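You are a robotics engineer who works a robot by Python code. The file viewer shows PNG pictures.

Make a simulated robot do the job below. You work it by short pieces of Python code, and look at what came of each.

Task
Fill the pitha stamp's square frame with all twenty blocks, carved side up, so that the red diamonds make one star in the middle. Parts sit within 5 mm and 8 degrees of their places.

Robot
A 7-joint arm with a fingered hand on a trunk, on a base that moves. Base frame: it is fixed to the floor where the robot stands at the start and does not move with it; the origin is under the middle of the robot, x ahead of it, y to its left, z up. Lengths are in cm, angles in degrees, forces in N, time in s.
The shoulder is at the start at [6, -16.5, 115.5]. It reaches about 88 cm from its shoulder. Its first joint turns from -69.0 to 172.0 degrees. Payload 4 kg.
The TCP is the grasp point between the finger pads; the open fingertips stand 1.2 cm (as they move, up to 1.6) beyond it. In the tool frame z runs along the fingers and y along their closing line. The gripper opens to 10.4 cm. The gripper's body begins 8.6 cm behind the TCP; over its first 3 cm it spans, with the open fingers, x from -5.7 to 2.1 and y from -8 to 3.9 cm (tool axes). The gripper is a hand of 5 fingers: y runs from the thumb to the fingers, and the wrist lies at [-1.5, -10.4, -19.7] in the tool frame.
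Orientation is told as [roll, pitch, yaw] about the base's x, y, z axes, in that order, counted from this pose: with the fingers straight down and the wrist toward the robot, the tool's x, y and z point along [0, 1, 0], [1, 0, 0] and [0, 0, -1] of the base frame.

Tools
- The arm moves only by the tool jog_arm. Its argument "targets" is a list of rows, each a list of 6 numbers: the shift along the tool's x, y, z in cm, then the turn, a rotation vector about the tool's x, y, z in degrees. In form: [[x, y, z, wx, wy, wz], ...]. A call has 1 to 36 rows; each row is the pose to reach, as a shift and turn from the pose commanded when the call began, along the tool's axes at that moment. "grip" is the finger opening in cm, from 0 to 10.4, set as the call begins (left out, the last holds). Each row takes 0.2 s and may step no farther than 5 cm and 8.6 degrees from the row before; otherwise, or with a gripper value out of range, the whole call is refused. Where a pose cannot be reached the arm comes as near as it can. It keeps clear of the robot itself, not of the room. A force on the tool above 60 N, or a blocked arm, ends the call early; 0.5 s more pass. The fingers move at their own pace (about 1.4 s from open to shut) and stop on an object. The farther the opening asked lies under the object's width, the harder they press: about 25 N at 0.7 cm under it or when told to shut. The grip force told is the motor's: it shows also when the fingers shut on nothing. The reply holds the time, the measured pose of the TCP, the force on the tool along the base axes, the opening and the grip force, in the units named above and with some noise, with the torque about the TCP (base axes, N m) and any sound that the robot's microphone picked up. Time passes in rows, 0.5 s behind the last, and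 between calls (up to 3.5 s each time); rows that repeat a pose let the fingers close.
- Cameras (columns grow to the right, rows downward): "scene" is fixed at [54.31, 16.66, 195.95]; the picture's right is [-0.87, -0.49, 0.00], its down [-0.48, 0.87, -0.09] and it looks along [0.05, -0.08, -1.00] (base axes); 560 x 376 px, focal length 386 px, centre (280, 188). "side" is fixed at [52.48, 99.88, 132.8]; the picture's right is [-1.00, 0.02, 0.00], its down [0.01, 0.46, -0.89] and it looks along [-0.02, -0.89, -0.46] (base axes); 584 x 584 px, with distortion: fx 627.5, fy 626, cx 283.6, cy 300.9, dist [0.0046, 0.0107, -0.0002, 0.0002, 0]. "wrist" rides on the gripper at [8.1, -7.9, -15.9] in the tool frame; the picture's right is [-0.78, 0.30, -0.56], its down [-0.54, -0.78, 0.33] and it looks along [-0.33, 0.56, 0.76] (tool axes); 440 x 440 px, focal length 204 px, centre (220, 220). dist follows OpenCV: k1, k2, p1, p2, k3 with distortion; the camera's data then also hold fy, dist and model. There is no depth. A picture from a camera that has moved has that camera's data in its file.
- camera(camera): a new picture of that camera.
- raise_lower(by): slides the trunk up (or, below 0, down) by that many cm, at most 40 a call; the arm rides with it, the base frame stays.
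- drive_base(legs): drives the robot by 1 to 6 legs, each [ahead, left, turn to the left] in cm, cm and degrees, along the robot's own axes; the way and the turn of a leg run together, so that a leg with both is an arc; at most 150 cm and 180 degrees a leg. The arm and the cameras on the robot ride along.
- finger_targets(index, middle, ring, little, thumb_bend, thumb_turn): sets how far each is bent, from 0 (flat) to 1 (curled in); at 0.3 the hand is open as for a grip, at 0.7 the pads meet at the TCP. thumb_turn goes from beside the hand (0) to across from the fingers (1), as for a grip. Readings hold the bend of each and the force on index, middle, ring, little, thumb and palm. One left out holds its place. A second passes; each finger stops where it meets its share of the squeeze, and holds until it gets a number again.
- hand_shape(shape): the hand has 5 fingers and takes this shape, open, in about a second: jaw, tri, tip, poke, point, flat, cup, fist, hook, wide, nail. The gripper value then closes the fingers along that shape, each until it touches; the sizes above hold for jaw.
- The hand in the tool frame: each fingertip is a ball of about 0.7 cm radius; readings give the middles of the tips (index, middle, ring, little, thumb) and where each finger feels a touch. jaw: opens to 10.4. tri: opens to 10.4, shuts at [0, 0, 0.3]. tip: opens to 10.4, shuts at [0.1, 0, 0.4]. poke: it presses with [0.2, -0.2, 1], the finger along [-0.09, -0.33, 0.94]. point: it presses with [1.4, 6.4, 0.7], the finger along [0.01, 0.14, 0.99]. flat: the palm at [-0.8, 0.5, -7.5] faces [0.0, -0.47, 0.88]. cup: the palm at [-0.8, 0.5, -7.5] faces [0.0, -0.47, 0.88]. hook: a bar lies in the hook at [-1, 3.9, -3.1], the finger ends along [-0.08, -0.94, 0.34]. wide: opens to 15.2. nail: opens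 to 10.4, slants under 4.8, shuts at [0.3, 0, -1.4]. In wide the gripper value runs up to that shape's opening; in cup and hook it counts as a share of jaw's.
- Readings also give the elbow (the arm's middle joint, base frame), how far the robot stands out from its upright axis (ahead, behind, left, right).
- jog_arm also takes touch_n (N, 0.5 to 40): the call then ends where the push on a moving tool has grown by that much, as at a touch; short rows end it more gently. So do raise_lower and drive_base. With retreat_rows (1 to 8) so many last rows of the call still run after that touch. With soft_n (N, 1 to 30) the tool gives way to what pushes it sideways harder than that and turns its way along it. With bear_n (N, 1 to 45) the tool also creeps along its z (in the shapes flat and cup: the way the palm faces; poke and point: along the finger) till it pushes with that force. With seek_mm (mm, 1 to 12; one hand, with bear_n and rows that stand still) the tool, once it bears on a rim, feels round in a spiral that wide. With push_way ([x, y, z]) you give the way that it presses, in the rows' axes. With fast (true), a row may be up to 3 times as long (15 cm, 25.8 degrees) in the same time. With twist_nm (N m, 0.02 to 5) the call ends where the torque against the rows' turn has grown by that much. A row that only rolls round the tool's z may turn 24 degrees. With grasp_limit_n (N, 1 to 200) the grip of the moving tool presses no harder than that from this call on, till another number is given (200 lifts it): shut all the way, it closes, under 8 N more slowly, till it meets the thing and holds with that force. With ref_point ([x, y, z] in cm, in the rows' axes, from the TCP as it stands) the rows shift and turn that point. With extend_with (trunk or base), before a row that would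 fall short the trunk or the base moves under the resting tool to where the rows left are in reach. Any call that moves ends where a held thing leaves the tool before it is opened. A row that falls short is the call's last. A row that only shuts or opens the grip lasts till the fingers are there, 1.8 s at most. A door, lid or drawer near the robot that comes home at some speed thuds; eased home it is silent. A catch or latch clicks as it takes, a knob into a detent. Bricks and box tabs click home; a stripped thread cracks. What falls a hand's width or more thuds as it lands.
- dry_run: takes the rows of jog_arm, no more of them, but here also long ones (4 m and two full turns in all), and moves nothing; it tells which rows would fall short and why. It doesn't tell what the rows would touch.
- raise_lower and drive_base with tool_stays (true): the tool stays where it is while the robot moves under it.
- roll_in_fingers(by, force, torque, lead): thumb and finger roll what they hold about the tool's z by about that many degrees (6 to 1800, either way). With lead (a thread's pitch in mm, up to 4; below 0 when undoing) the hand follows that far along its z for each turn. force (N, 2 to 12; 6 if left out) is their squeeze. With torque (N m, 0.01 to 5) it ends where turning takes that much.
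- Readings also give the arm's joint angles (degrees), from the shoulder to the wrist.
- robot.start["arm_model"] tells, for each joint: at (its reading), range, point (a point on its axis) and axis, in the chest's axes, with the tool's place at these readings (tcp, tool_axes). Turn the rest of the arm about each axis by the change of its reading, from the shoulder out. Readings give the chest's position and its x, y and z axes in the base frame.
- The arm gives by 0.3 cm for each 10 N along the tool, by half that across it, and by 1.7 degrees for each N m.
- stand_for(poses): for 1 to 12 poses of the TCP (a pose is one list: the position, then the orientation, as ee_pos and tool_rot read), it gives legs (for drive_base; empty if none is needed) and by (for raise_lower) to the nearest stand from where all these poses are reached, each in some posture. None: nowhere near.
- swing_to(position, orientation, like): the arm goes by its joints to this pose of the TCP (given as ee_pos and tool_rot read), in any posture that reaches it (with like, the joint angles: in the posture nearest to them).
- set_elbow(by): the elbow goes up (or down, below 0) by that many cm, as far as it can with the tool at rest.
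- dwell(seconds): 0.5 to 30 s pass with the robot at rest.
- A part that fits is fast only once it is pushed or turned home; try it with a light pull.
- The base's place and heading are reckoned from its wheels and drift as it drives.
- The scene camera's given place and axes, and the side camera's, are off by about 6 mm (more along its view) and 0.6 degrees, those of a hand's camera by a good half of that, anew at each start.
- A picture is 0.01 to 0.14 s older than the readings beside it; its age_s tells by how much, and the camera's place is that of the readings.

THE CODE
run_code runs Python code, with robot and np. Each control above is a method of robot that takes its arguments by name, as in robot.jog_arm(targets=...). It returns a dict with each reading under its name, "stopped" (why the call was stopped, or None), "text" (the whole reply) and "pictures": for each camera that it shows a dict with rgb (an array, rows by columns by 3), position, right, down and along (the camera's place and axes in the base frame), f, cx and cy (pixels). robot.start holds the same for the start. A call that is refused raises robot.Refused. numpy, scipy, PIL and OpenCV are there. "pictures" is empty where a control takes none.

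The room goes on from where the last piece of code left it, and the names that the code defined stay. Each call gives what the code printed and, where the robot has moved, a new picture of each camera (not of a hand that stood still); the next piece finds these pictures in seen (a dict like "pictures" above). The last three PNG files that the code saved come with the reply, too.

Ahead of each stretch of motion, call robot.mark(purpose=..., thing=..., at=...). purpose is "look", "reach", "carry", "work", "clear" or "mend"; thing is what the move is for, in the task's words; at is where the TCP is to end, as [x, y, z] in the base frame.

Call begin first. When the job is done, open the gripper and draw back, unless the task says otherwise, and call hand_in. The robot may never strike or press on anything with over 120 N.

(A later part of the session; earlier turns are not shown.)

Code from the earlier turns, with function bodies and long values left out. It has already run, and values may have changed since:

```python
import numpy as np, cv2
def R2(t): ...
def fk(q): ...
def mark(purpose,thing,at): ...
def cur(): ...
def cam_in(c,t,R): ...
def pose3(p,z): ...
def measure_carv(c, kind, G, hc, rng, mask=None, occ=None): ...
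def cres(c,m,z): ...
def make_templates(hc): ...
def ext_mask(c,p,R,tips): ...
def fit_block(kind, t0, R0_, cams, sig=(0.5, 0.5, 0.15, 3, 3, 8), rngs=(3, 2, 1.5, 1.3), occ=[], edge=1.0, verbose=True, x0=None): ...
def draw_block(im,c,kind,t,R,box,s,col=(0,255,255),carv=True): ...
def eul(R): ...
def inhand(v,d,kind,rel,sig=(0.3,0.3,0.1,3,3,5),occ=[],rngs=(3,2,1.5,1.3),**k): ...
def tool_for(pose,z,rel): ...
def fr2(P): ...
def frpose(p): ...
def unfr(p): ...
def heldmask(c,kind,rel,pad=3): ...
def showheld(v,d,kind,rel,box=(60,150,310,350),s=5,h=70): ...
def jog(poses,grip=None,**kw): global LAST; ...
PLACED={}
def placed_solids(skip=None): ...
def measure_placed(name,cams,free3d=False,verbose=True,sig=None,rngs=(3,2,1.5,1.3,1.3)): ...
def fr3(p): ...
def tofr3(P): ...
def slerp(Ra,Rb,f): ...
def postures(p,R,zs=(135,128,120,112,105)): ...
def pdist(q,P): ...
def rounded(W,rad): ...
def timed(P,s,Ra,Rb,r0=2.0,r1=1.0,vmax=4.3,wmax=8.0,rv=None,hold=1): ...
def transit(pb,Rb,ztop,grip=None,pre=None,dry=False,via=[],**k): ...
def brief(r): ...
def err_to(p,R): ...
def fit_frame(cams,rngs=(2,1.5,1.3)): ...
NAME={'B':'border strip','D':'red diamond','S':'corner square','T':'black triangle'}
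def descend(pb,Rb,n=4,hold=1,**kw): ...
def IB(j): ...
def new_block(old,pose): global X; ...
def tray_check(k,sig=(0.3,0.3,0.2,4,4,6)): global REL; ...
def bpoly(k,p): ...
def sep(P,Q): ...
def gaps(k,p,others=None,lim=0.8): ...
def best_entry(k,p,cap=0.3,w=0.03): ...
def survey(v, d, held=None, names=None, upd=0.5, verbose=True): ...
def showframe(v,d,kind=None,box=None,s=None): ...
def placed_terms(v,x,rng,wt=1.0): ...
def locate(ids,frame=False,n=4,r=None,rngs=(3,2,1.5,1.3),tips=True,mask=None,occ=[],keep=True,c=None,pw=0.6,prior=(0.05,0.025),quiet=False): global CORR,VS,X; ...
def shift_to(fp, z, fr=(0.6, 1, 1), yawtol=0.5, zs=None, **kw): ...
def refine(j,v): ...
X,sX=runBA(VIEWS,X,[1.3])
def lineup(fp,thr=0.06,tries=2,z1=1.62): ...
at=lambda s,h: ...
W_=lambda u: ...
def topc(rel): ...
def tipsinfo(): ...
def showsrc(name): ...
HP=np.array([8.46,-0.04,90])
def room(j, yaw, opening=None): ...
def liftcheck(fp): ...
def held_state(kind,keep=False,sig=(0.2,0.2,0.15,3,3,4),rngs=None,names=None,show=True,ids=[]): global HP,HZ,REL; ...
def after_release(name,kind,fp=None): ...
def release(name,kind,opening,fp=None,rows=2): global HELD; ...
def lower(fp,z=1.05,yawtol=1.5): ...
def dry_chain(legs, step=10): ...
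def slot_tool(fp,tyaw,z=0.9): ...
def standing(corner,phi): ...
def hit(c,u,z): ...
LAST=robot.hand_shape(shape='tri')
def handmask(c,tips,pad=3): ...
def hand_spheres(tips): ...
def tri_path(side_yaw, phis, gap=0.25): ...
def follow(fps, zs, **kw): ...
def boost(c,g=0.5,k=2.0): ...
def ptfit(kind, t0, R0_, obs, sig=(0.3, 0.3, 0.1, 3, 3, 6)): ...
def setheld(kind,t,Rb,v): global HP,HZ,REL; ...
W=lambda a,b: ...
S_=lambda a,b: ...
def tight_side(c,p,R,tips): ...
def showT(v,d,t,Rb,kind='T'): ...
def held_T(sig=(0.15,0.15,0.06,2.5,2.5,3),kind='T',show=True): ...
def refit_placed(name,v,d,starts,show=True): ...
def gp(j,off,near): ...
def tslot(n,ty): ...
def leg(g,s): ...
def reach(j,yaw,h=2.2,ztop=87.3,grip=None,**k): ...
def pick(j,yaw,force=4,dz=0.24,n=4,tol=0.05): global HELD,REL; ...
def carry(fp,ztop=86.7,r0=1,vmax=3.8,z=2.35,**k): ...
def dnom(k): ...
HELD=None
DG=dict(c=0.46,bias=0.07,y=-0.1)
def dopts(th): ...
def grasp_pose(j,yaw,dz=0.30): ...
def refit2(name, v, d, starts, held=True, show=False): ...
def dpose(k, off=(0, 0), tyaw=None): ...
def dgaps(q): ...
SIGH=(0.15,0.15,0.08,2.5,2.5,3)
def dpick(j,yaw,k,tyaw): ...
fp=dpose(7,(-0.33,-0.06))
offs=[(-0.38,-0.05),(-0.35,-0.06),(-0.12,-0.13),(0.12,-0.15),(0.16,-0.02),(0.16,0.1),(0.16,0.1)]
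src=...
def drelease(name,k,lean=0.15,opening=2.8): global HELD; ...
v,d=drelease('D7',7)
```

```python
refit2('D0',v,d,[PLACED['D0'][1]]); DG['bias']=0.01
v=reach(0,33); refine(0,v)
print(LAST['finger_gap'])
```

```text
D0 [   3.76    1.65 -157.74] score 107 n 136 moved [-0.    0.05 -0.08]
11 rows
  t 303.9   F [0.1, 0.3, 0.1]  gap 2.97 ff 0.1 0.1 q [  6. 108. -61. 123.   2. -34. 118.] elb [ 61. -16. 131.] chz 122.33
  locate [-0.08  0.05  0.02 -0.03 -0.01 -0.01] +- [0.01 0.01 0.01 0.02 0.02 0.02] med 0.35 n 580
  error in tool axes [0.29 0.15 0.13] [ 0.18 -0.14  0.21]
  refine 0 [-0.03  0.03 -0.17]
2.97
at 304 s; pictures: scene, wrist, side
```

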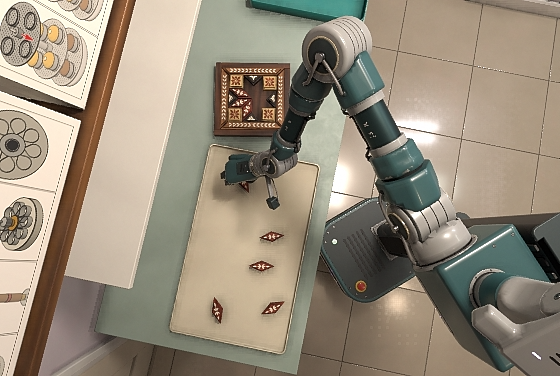

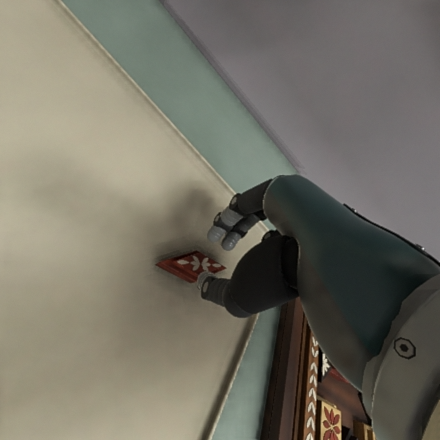

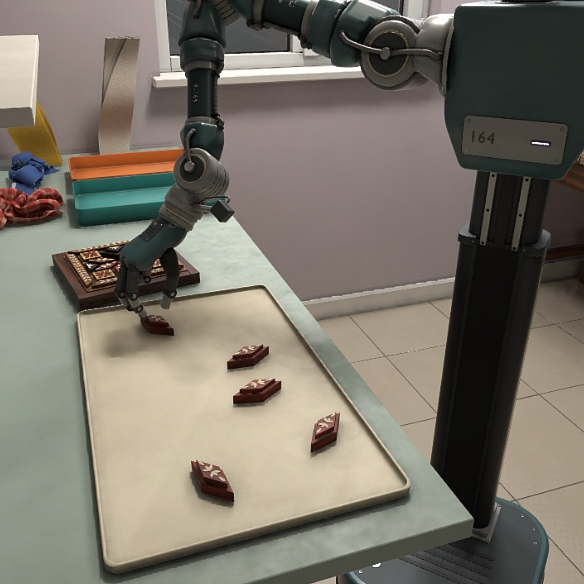

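```python
LAST['finger_gap']=2.8
ok=dpick(0,33,6,28); print(ok)
```

```text
5 rows
  t 305.0   F [-0.2, -0.3, 0.3]  gap 3.47 ff 0.1 0.1 q [  7. 105. -64. 121.  -2. -35. 120.] elb [ 62. -16. 130.] chz 122.33
  locate [ 0.07 -0.06  0.07 -0.02 -0.    0.03] +- [0.01 0.   0.01 0.02 0.02 0.02] med 0.38 n 384
  error in tool axes [-0.28 -0.06  0.09] [-0.21 -0.17  0.11]
  open tips [[0.82, 2.39, 0.47], [-0.89, 2.39, 0.41], [-0.05, -2.36, 0.31]]
7 rows
  t 306.7   F [0.5, 0.1, 0.1] [0.11, 0.1, 0.22] gap 1.94 ff 1.1 2.9 q [  7. 105. -64. 121.  -2. -35. 120.] elb [ 62. -16. 130.] chz 122.33
   ['touch: [[0.9, 0.94, 0.35], [-0.58, 1.23, 0.94], -, -, [-0.04, -1.16, 0.36]]']
  locate [ 0.03  0.01  0.07 -0.02 -0.    0.01] +- [0.02 0.02 0.02 0.02 0.02 0.02] med 0.30 n 285
  error in tool axes [ 0.1  -0.   -0.15] [-0.19 -0.26  0.11]
 fit D [ 0.05 -0.01 -0.01  0.3  -0.68  0.19] +- [0.01 0.   0.01 0.24 0.3  0.12] [(76, 0.71), (125, 0.36), (37, 0.44), (34, 0.39)]
 block at [71.36  9.02 80.62] [  0.3   -0.68 145.3 ]  top centre in tool [ 0.43 -0.11  0.44]
[1.1, 1.8, 0.0, 0.0, 2.9, 0.1] 3.8 [[0.89, 1.55, 0.45], [-0.81, 1.56, 0.37], [-0.01, -1.82, 0.27]]
3 rows
  t 307.6   F [-0.5, 0.3, -0.4]  gap 1.94 ff 1.0 2.7 q [  7. 107. -63. 123.   0. -35. 119.] elb [ 61. -16. 130.] chz 122.33
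   ['touch: [[0.9, 1.04, 0.41], [-0.72, 1.08, 0.76], -, -, [-0.03, -1.19, 0.32]]']
  locate [-0.06  0.17  0.03 -0.04  0.    0.01] +- [0.01 0.02 0.02 0.02 0.02 0.02] med 0.31 n 429
 fit D [ 0.02  0.01  0.02  0.88  0.15 -0.19] +- [0.01 0.   0.01 0.25 0.32 0.13] [(75, 0.85), (109, 0.36), (37, 0.41), (30, 0.44)]
 block at [71.36  9.13 82.04] [  1.13  -0.52 145.04]  top centre in tool [ 0.44 -0.12  0.42]
 lift: slid -0.02 turned [ 0.76 -0.49  0.16] OK
True
at 308 s; pictures: scene, wrist, side, b.png, c.png
```

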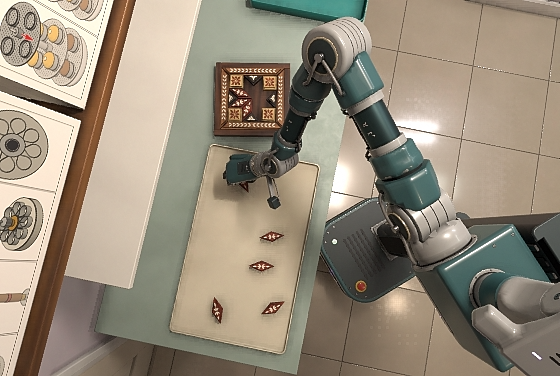

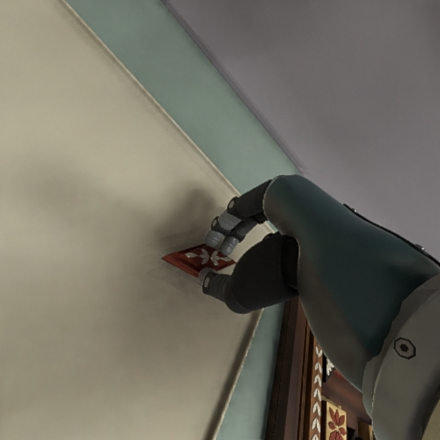

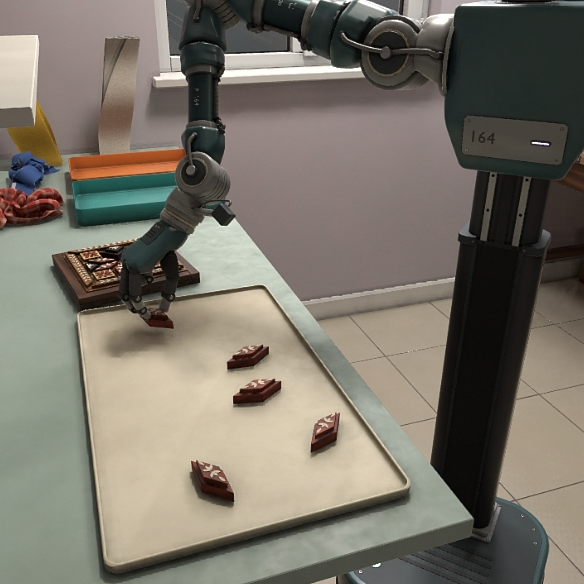

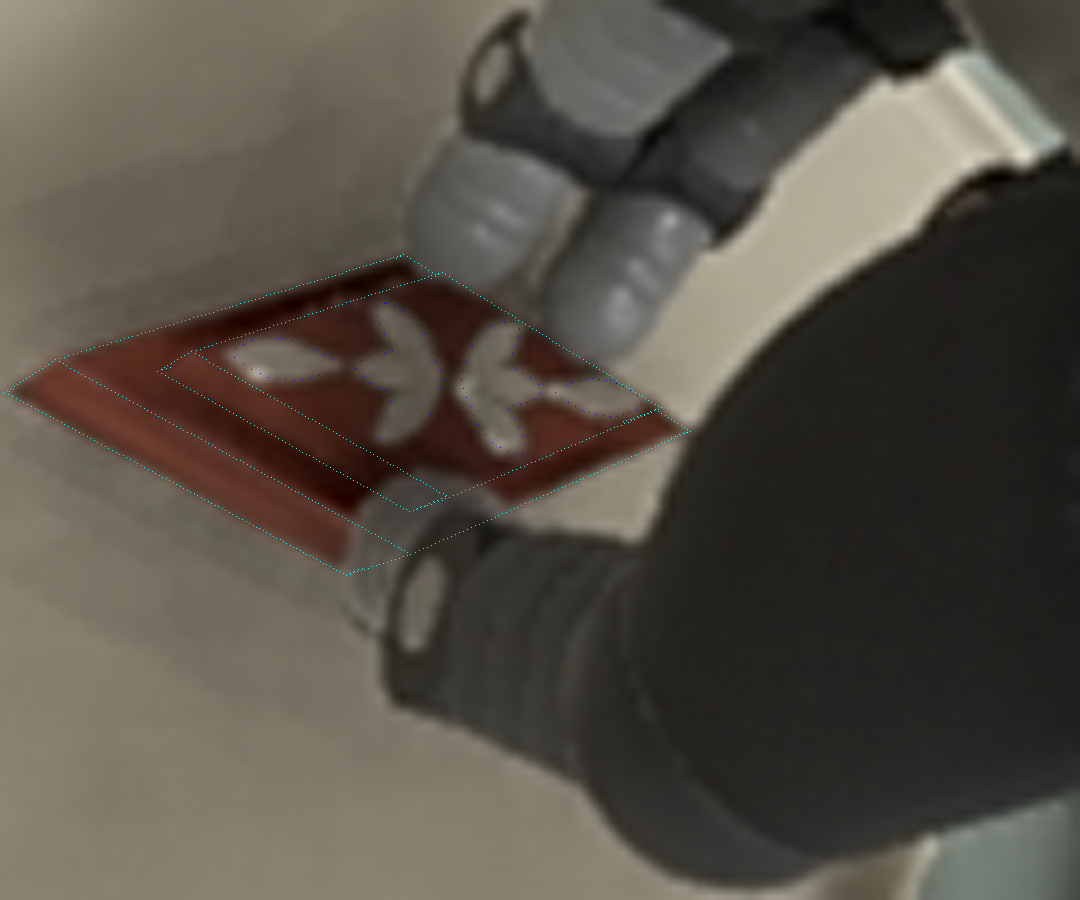

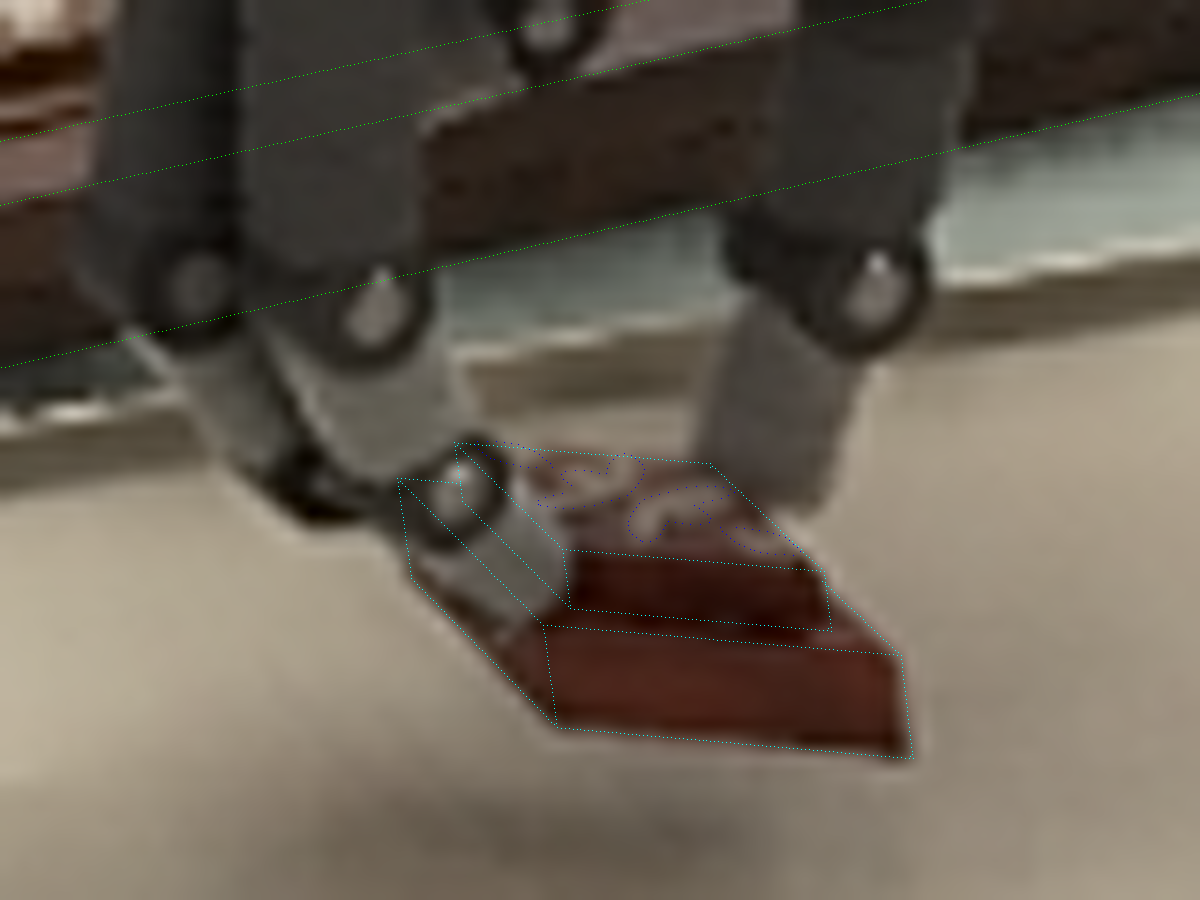

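```python
fp=dpose(6,(-0.25,0.21),28); print(fp,dgaps(fp))
v,d=carry(fp)
for nme in ('D7','TE','TN','SEN'): 
    q=PLACED[nme][1].copy(); refit2(nme,v,d,[q])
print('D6',dgaps(dnom(6)))
```

```text
[  1.23  -3.37 112.5 ] {'BE': 0.482, 'SEN': 0.243, 'TE': 0.206, 'D1': 0.213, 'D0': 0.462, 'D7': 0.209}
12 rows
  t 311.2   F [-0.6, 0.5, -0.4]  gap 1.94 ff 1.2 2.7 q [  75.  122. -118.   85.  -39.   14.  134.] elb [ 50. -28. 125.] chz 122.08
   ['touch: [[0.9, 0.97, 0.45], [-0.7, 1.16, 0.62], -, -, [0.14, -1.1, 0.28]]']
   [1.2, 1.5, 0.0, 0.0, 2.7, 0.0]
  locate [ 0.12 -0.07  0.07  0.12  0.03  0.05] +- [0.   0.   0.   0.01 0.02 0.01] med 0.28 n 2634
 fit D [ 0.05 -0.02  0.07  0.33  1.21 -1.29] +- [0.01 0.01 0.02 0.32 0.37 0.16] [(76, 0.85), (98, 0.42), (24, 0.31), (6, 0.26)]
 block at [ 84.43 -16.89  83.69] [  0.24   0.93 139.62]  top centre in tool [ 0.49 -0.12  0.36]
 survey {'BS': [-0.0, -0.0, 0.06], 'BE': [0.0, -0.0, -0.06], 'BN': [0.0, 0.02, 0.0], 'BW': [-0.0, -0.0, 0.02], 'SNW': [0.0, 0.01, 0.08], 'SWS': [0.0, 0.01, 0.1], 'SSE': [-0.0, 0.01, -0.01], 'TS': [0.01, -0.01, 0.06], 'TN': [0.05, 0.16, -2.13], 'TW': [-0.01, 0.02, -0.11], 'D1': [-0.0, 0.0, 0.09], 'D0': [-0.0, -0.01, -0.05], 'D7': [0.0, 0.0, -0.35]}
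 IN FRAME [  1.37  -3.62 111.29] above floor 2.42 tilt [0.24 0.93] {'BE': 0.208, 'SEN': 0.104, 'TE': 0.123, 'D1': 0.217, 'D0': 0.464, 'D7': 0.234}
  D7 [  3.75  -1.53 157.28] score 58 n 136 moved [ 0.    0.   -0.17]
  TE [-0.3  -5.97 -1.49] score 27 n 70 moved [-0.08 -0.05 -0.51]
  TN [ 6.06  0.2  89.91] score 121 n 70 moved [-0.05  0.22  0.98]
  SEN [ 5.12 -5.18 87.73] score 4 n 106 moved [ 0.17  0.06 -2.2 ]
D6 {'BE': 0.275, 'SEN': 0.089, 'TE': 0.314, 'D1': 0.213, 'D0': 0.43, 'D7': 0.193}
at 311 s; pictures: scene, wrist, side, b.png, c.png
```

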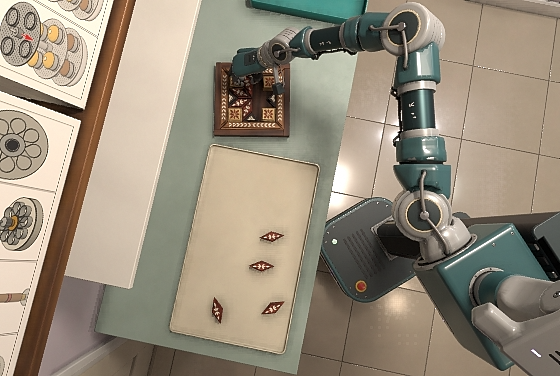

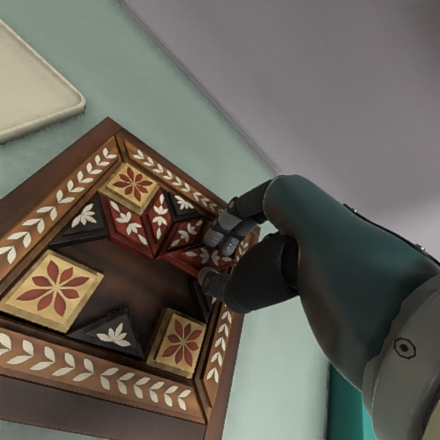

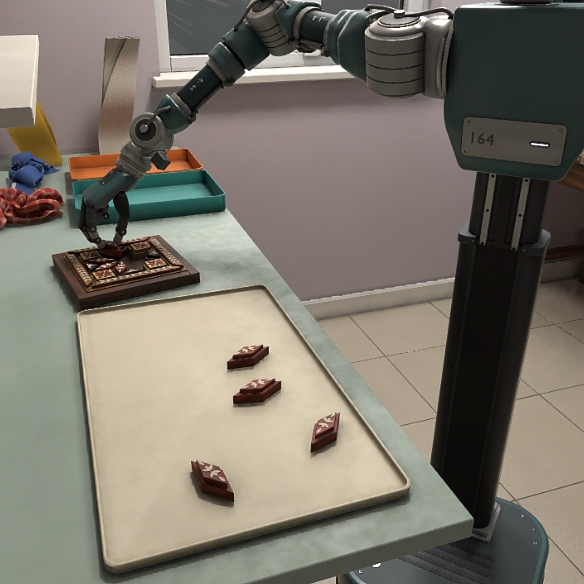

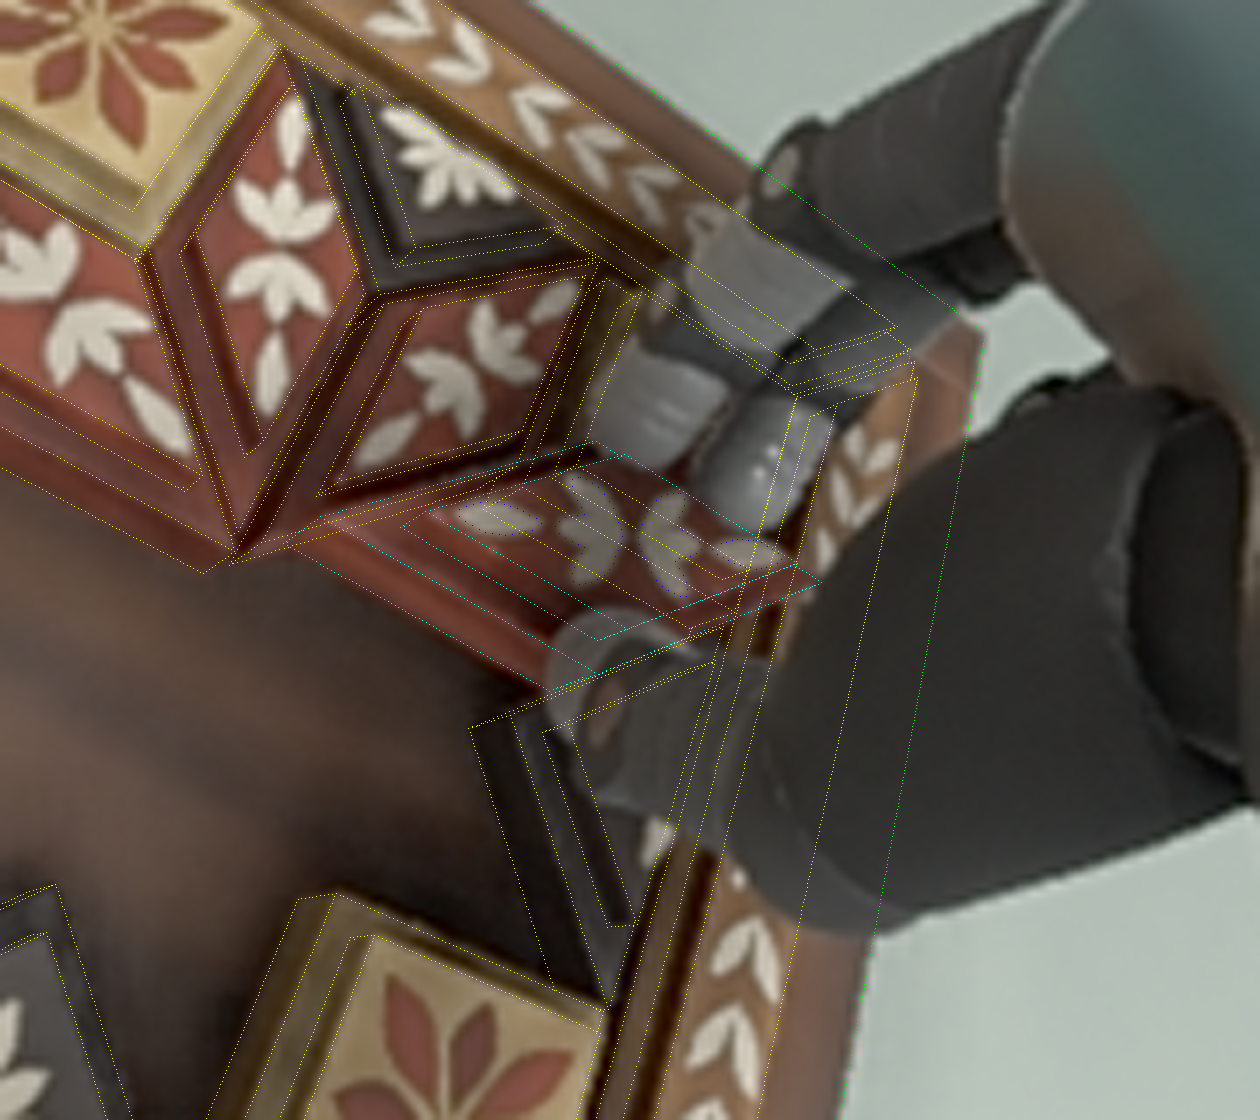

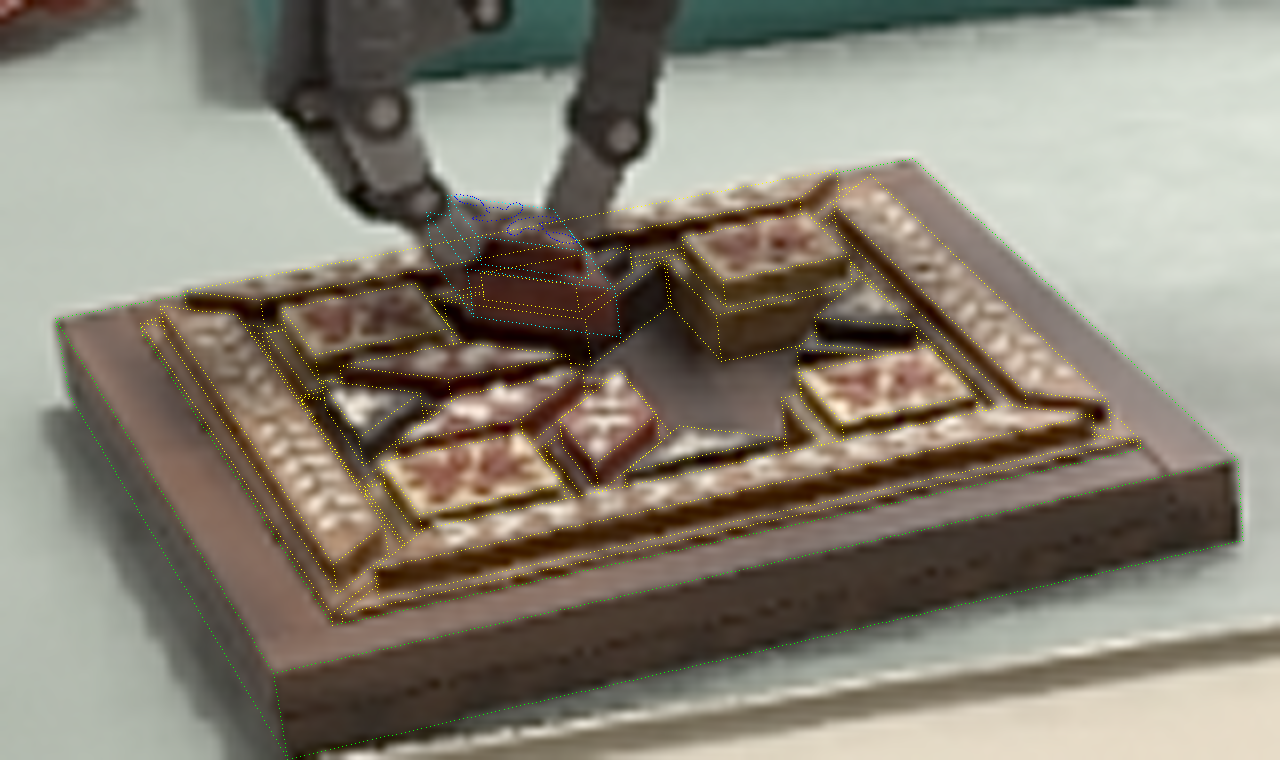

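```python
PLACED['SEN'][1]=np.array([4.95,-5.23,89.9]); PLACED['TE'][1]=np.array([-0.24,-5.94,-1.1])
fp=dpose(6,(-0.25,0.2)); fp[2]-=0.5; print(dgaps(fp))
r=shift_to(fp,1.5,fr=(0.7,1,1),zs=(0.5,1,1),yawtol=0.5,touch_n=2.5)
v,d=held_state('D',sig=SIGH,show=False)
```

```text
{'BE': 0.462, 'SEN': 0.241, 'TE': 0.225, 'D1': 0.191, 'D0': 0.437, 'D7': 0.217}
3 rows
  t 311.9   F [0.2, 0.0, 0.0]  gap 1.94 ff 1.2 2.8 q [  78.  122. -120.   84.  -39.   14.  132.] elb [ 50. -29. 125.] chz 122.08
   ['touch: [[0.87, 0.94, 0.41], [-0.69, 1.16, 0.52], -, -, [0.06, -1.2, 0.29]]']
  locate [-0.01 -0.05  0.06  0.09  0.02  0.07] +- [0.   0.   0.   0.01 0.02 0.01] med 0.28 n 2649
 fit D [ 0.01  0.01  0.02 -0.02 -0.04 -0.11] +- [0.01 0.01 0.02 0.35 0.38 0.18] [(74, 0.57), (98, 0.36), (17, 0.46)]
 block at [ 84.25 -16.71  82.73] [  0.14   0.75 140.31]  top centre in tool [ 0.5  -0.14  0.33]
 survey {'BS': [-0.0, -0.0, 0.02], 'BE': [0.01, -0.0, -0.04], 'BN': [-0.0, 0.01, -0.07], 'BW': [0.0, 0.0, -0.02], 'SNW': [0.0, 0.01, 0.06], 'SWS': [0.0, 0.01, 0.06], 'SSE': [0.0, 0.01, 0.05], 'TS': [0.0, -0.0, 0.03], 'TN': [0.04, 0.0, 0.88], 'TW': [-0.01, 0.01, 0.01], 'D1': [0.0, 0.0, -0.04], 'D0': [-0.0, -0.0, -0.12], 'D7': [-0.01, 0.0, 0.21]}
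 IN FRAME [  1.3   -3.38 111.97] above floor 1.47 tilt [0.14 0.75] {'BE': 0.469, 'SEN': 0.18, 'TE': 0.272, 'D1': 0.142, 'D0': 0.387, 'D7': 0.16}
at 312 s; pictures: scene, wrist, side
```

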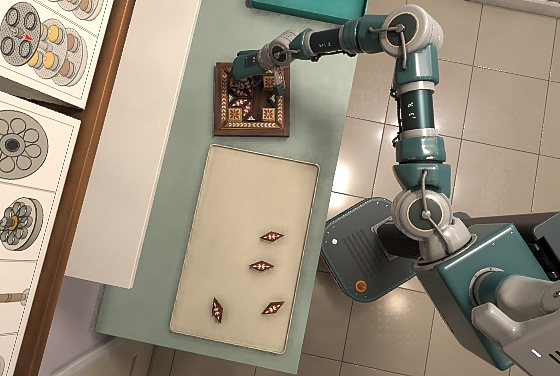

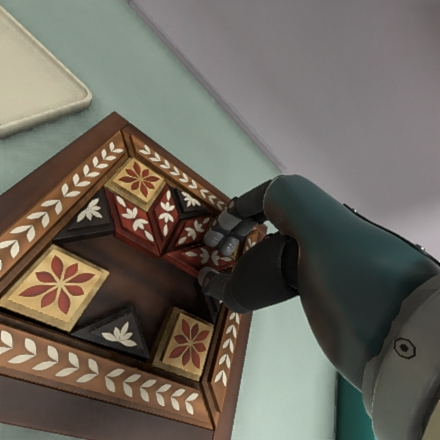

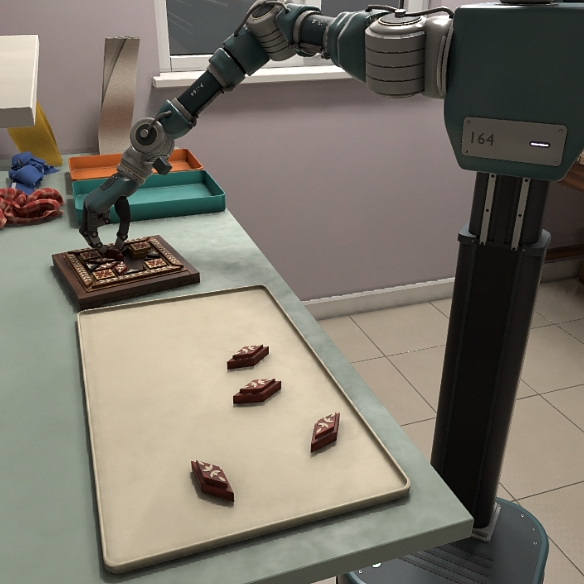

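```python
offs=[(-0.23,0.18),(-0.23,0.17),(-0.03,0.0),(0.17,-0.17),(0.17,-0.17)]
fps=[dpose(6,o) for o in offs]
for f in fps[:2]: f[2]-=0.4
print(dgaps(fps[-1]))
r=follow(fps,[1.22,1.04,1.02,1.02,1.02],touch_n=2.0)
v,d=held_state('D',sig=SIGH)
```

```text
{'BE': 0.108, 'SEN': -0.184, 'TE': 0.264, 'D1': 0.455, 'D0': 0.54, 'D7': 0.192}
5 rows
  t 313.1   F [-0.9, -0.3, -0.6]  gap 1.94 ff 1.3 2.7 q [  80.  121. -122.   82.  -39.   16.  131.] elb [ 50. -28. 124.] chz 122.08
   ['touch: [[0.88, 1.12, 0.35], [-0.73, 1.11, 0.67], -, -, [0.13, -1.22, 0.3]]']
  locate [ 0.08  0.   -0.08  0.09  0.03  0.07] +- [0.   0.   0.   0.01 0.02 0.01] med 0.29 n 2585
 fit D [ 0.   -0.    0.02 -0.38 -0.66 -0.07] +- [0.01 0.01 0.02 0.36 0.37 0.16] [(75, 0.47), (96, 0.46), (15, 0.42)]
 block at [ 84.69 -16.93  82.28] [ -0.22   0.04 140.73]  top centre in tool [ 0.5  -0.14  0.32]
 survey {'BS': [-0.0, -0.0, 0.0], 'BE': [0.0, 0.0, 0.03], 'BN': [-0.0, 0.0, -0.02], 'BW': [-0.0, -0.0, 0.01], 'SNW': [-0.0, 0.01, -0.01], 'SWS': [0.0, 0.01, -0.03], 'SSE': [0.0, 0.0, 0.01], 'TS': [0.0, -0.0, -0.02], 'TN': [0.01, 0.01, 0.05], 'TW': [-0.0, 0.0, -0.1], 'D1': [-0.0, 0.0, 0.03], 'D0': [-0.0, 0.0, 0.08], 'D7': [-0.0, 0.0, 0.06]}
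 IN FRAME [  1.57  -3.78 112.39] above floor 1.01 tilt [-0.22  0.04] {'BE': 0.076, 'SEN': -0.097, 'TE': 0.187, 'D1': 0.42, 'D0': 0.564, 'D7': 0.268}
at 313 s; pictures: scene, wrist, side, b.png, c.png
```

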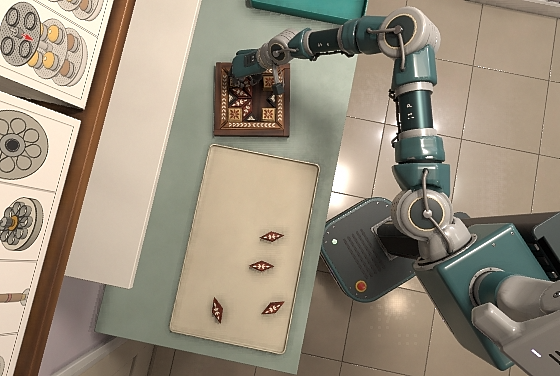

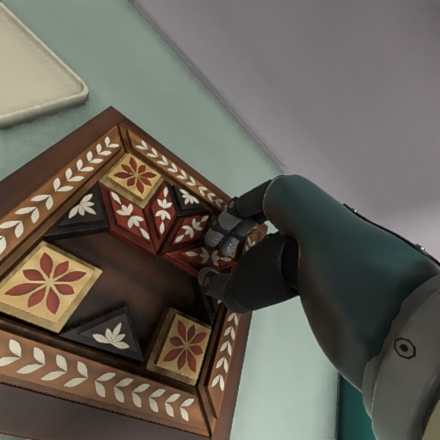

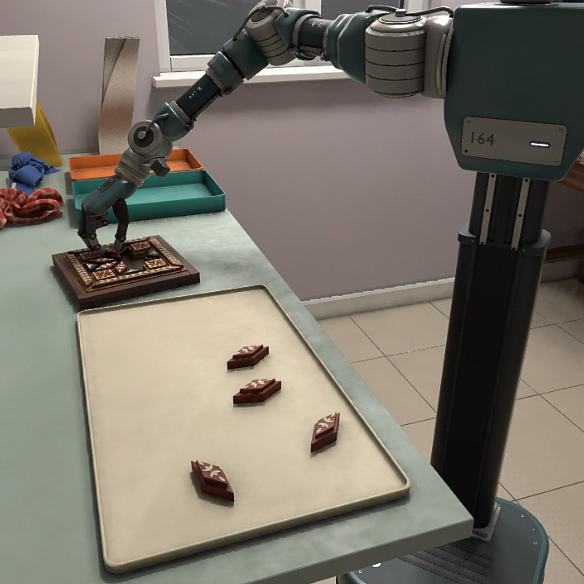

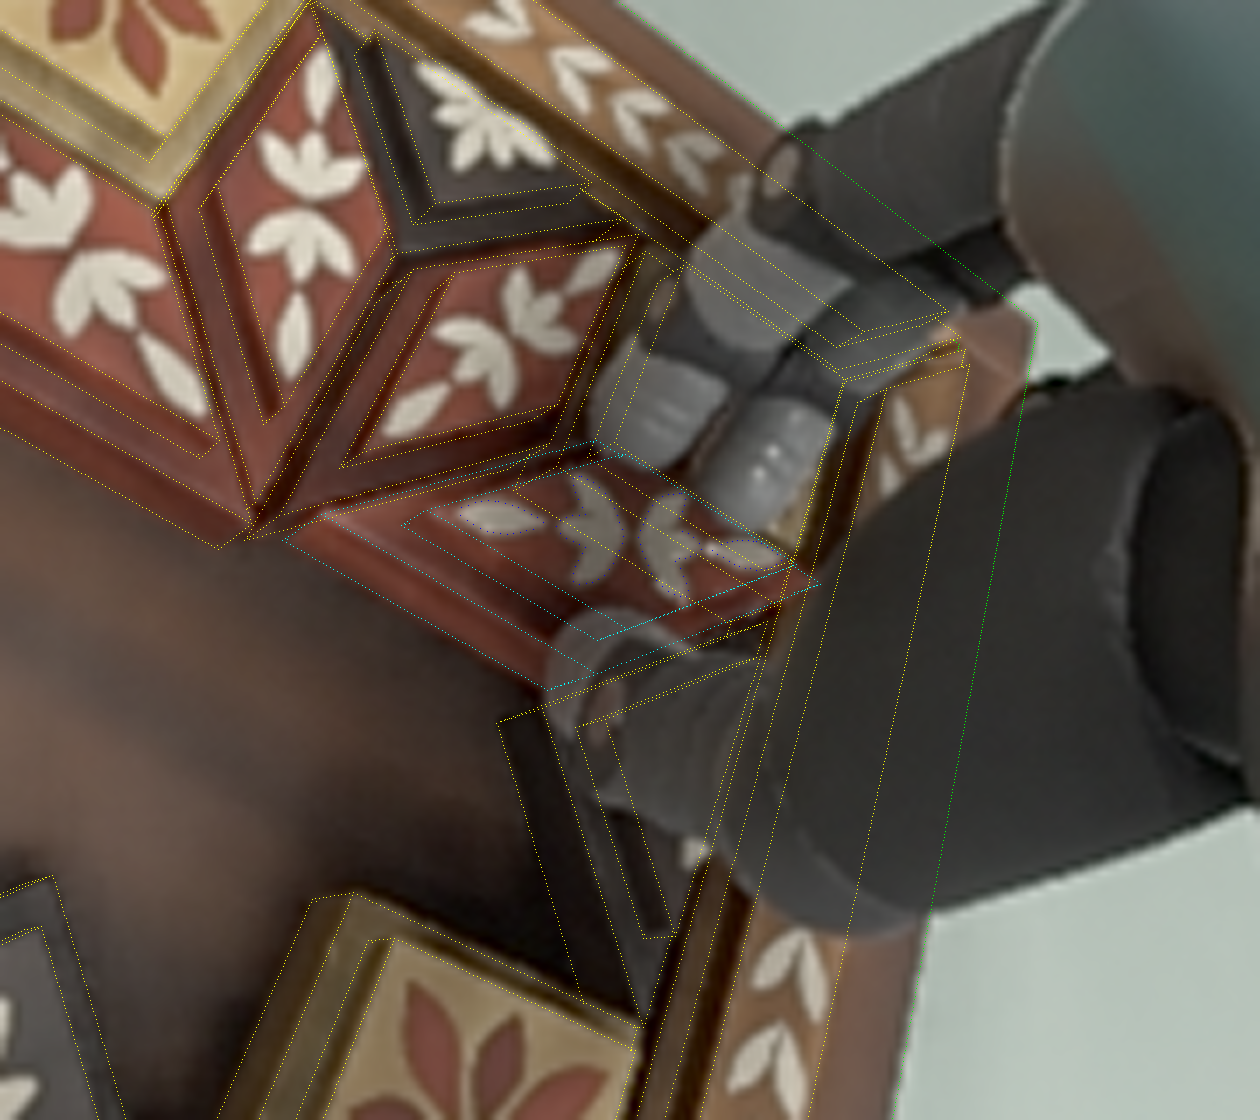

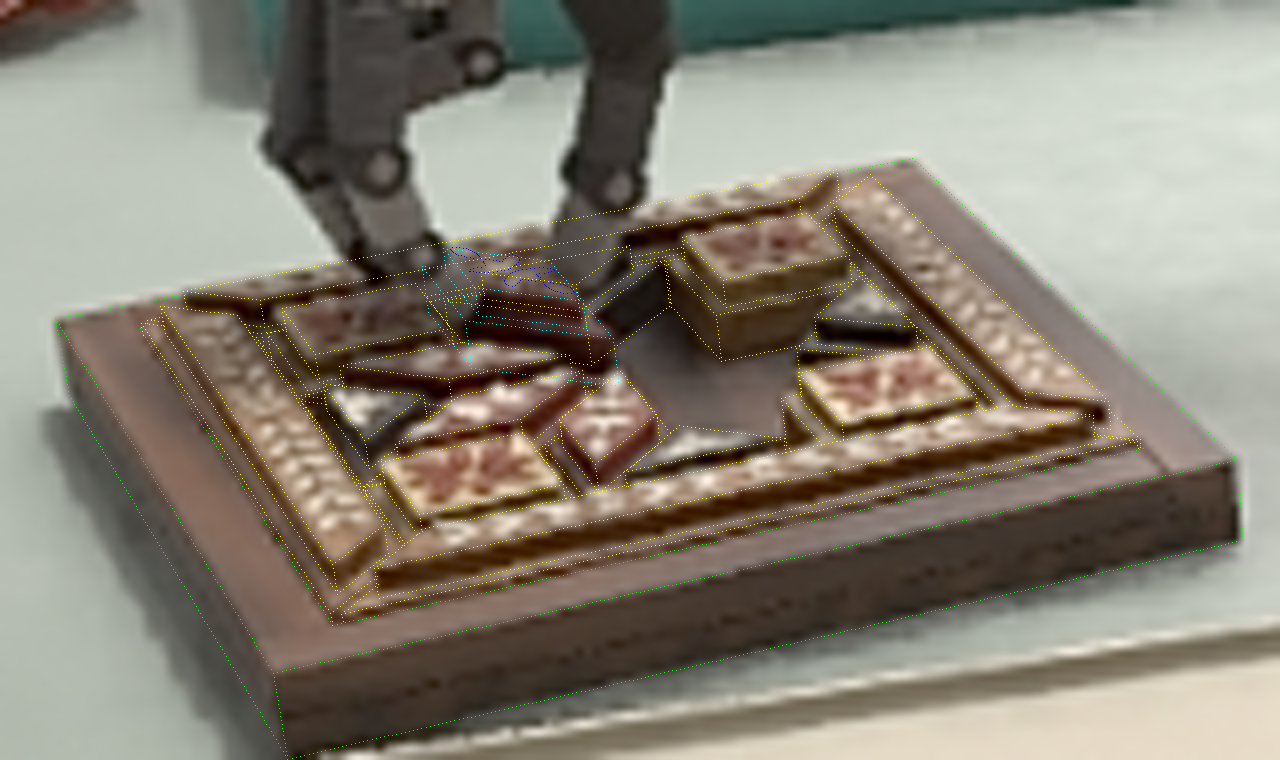

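```python
src='''
def drelease(name,k,lean=0.15,opening=2.8,rise=0.0):
    global HELD
    p0,Ra=cur(); pp=p0+np.r_[(Ra@[0,lean,0])[:2],rise]; mark('clear',NAME['D'],pp)
    jog([(pp,Ra)]*2,grip=opening); HELD=None
    v,d=after_release(name,'D'); ty=R2(-X[27])@Ra[:2,1]
    refit2(name,v,d,[HP,HP-np.r_[0.18*ty,0],HP+np.r_[0.12*ty,0],HP-np.r_[0.1*ty,3],HP-np.r_[0.1*ty,-3]])
    q=PLACED[name][1]; e=q-dnom(k); e[2]=(e[2]+90)%180-90; print(' off nominal',e,'release shift',q-HP,'along tool y %.2f'%((q-HP)[:2]@ty))
    return v,d
'''
open('lib52.py','w').write(src); exec(src)
PLACED['SEN'][1]=np.array([5.17,-5.23,89.9])
v,d=drelease('D6',6,lean=0.18,rise=0.05); print('D5',dgaps(dnom(5)))
```

```text
2 rows
  t 314.0   F [0.0, 0.3, -0.1]  gap 2.51 ff 0.0 0.0 q [  80.  121. -122.   82.  -38.   16.  131.] elb [ 50. -28. 124.] chz 122.08
  locate [ 0.03 -0.02  0.03  0.14 -0.    0.08] +- [0.   0.   0.   0.01 0.02 0.01] med 0.27 n 2561
 fit D [ 0.02  0.01  0.03  0.18  0.01 -0.  ] +- [0.01 0.01 0.02 0.4  0.36 0.13] [(105, 0.44), (124, 0.33), (16, 0.41), (8, 0.22)]
 PLACED D6 [  1.43  -3.78 113.19] free fit: z 0.03 tilt [0.18 0.01] {'BE': 0.103, 'SEN': 0.222, 'TE': 0.079, 'D1': 0.405, 'D0': 0.646, 'D7': 0.361}
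 survey {'BS': [-0.0, 0.0, -0.0], 'BE': [0.0, 0.01, 0.07], 'BN': [-0.01, 0.0, -0.03], 'BW': [-0.0, 0.0, 0.01], 'SNW': [-0.0, 0.01, -0.04], 'SWS': [0.0, 0.01, -0.02], 'SSE': [0.0, -0.0, 0.04], 'TS': [0.0, 0.0, 0.09], 'TN': [-0.0, 0.01, 0.06], 'TW': [-0.01, 0.01, 0.11], 'D1': [0.0, 0.0, 0.03], 'D0': [-0.0, 0.0, 0.1], 'D7': [-0.0, 0.0, 0.1]}
  D6 [  1.43  -3.78 113.18] score 50 n 128 moved [ 0. -0. -0.]
 off nominal [-0.06 -0.19  0.68] release shift [-0.15  0.01  0.79] along tool y -0.15
D5 {'BE': 0.272, 'SSE': 0.208, 'TE': -0.112, 'D1': 0.136, 'D0': 0.367, 'D7': 0.351, 'D6': 0.012}
at 314 s; pictures: scene, wrist, side, b.png, c.png
```

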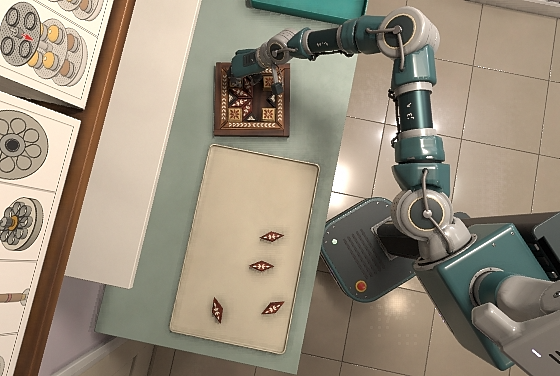

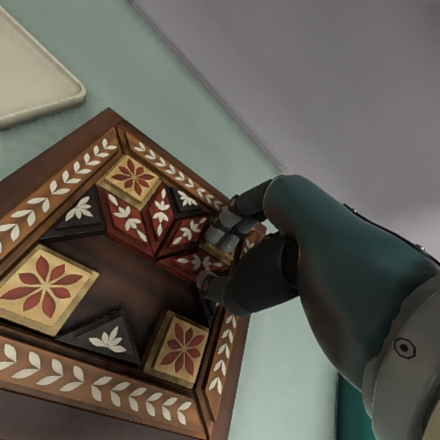

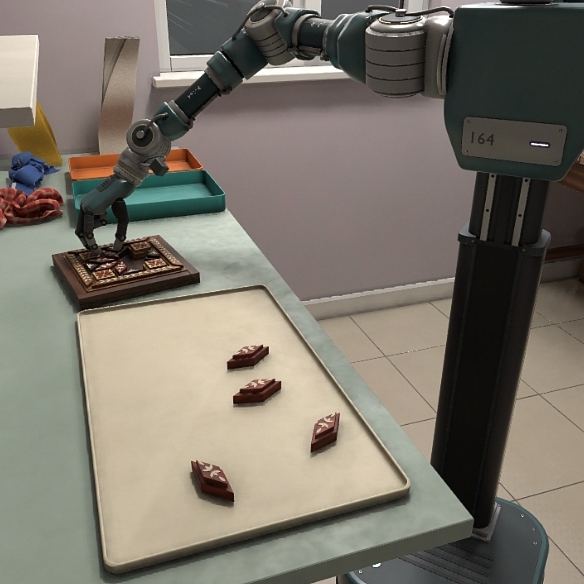

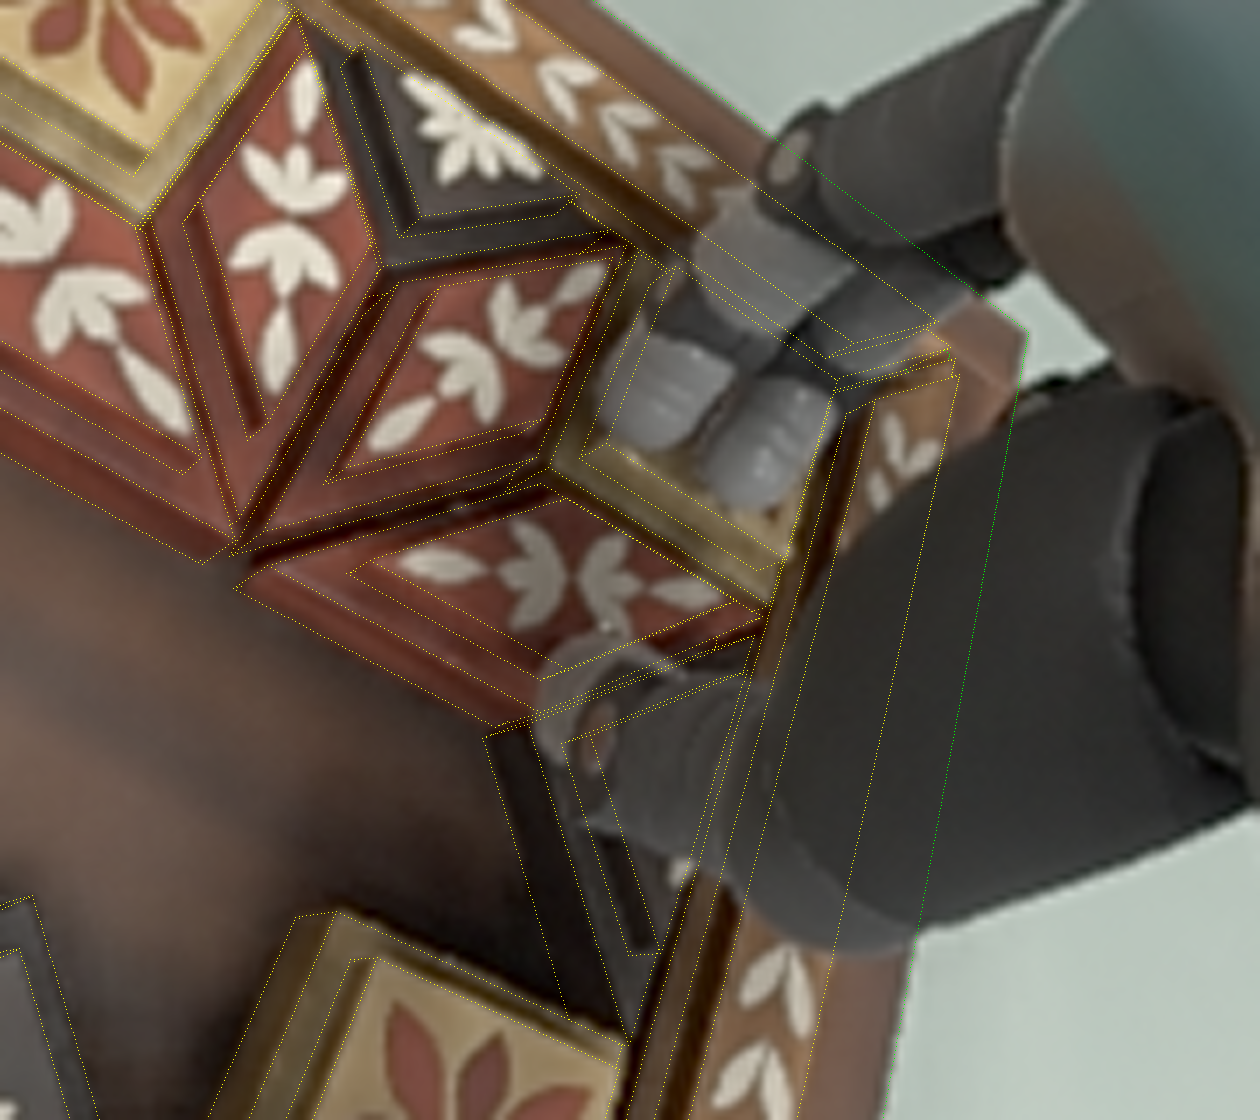

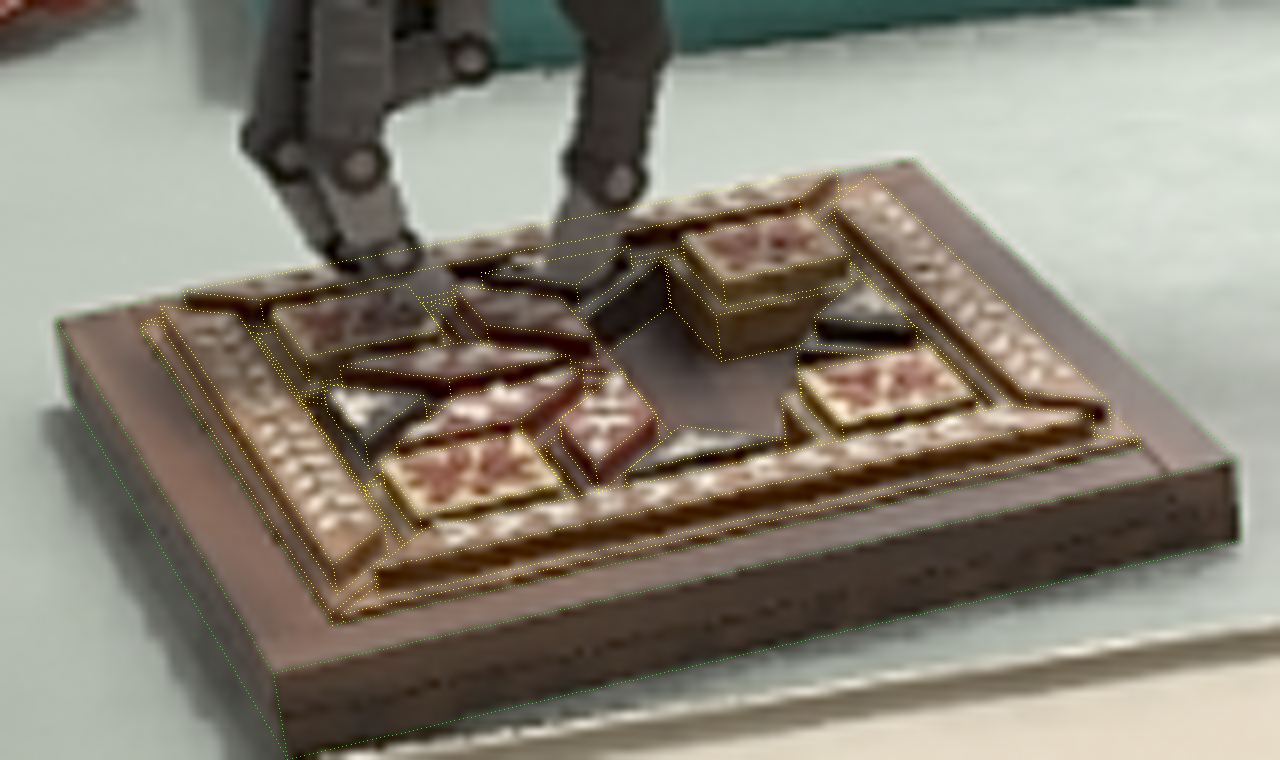

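```python
pg,Rg=grasp_pose(6,22); s=slot_tool(dnom(5),-45,1.0)
print(dry_chain([(cur()[0]+[0,0,3],cur()[1]),(pg+[0,0,4],Rg),(pg,Rg),(pg+[0,0,4],Rg),(s[0]+[0,0,3],s[1]),s]))
v=reach(6,22); refine(6,v)
print(LAST['finger_gap'])
```

```text
(18, 'every row is in reach')
20 rows
  t 318.9   F [0.2, -0.3, -0.2]  gap 2.75 ff 0.1 0.0 q [ 34.  30. -44. 100.   7. -95.  75.] elb [56.  8. 98.] chz 122.38
  locate [-0.04  0.   -0.04  0.01  0.    0.01] +- [0.01 0.01 0.01 0.02 0.02 0.02] med 0.63 n 203
  error in tool axes [ 0.05 -0.13  0.44] [ 0.17 -0.33 -0.2 ]
  refine 6 [-0.   -0.   -0.12]
2.75
at 319 s; pictures: scene, wrist, side
```

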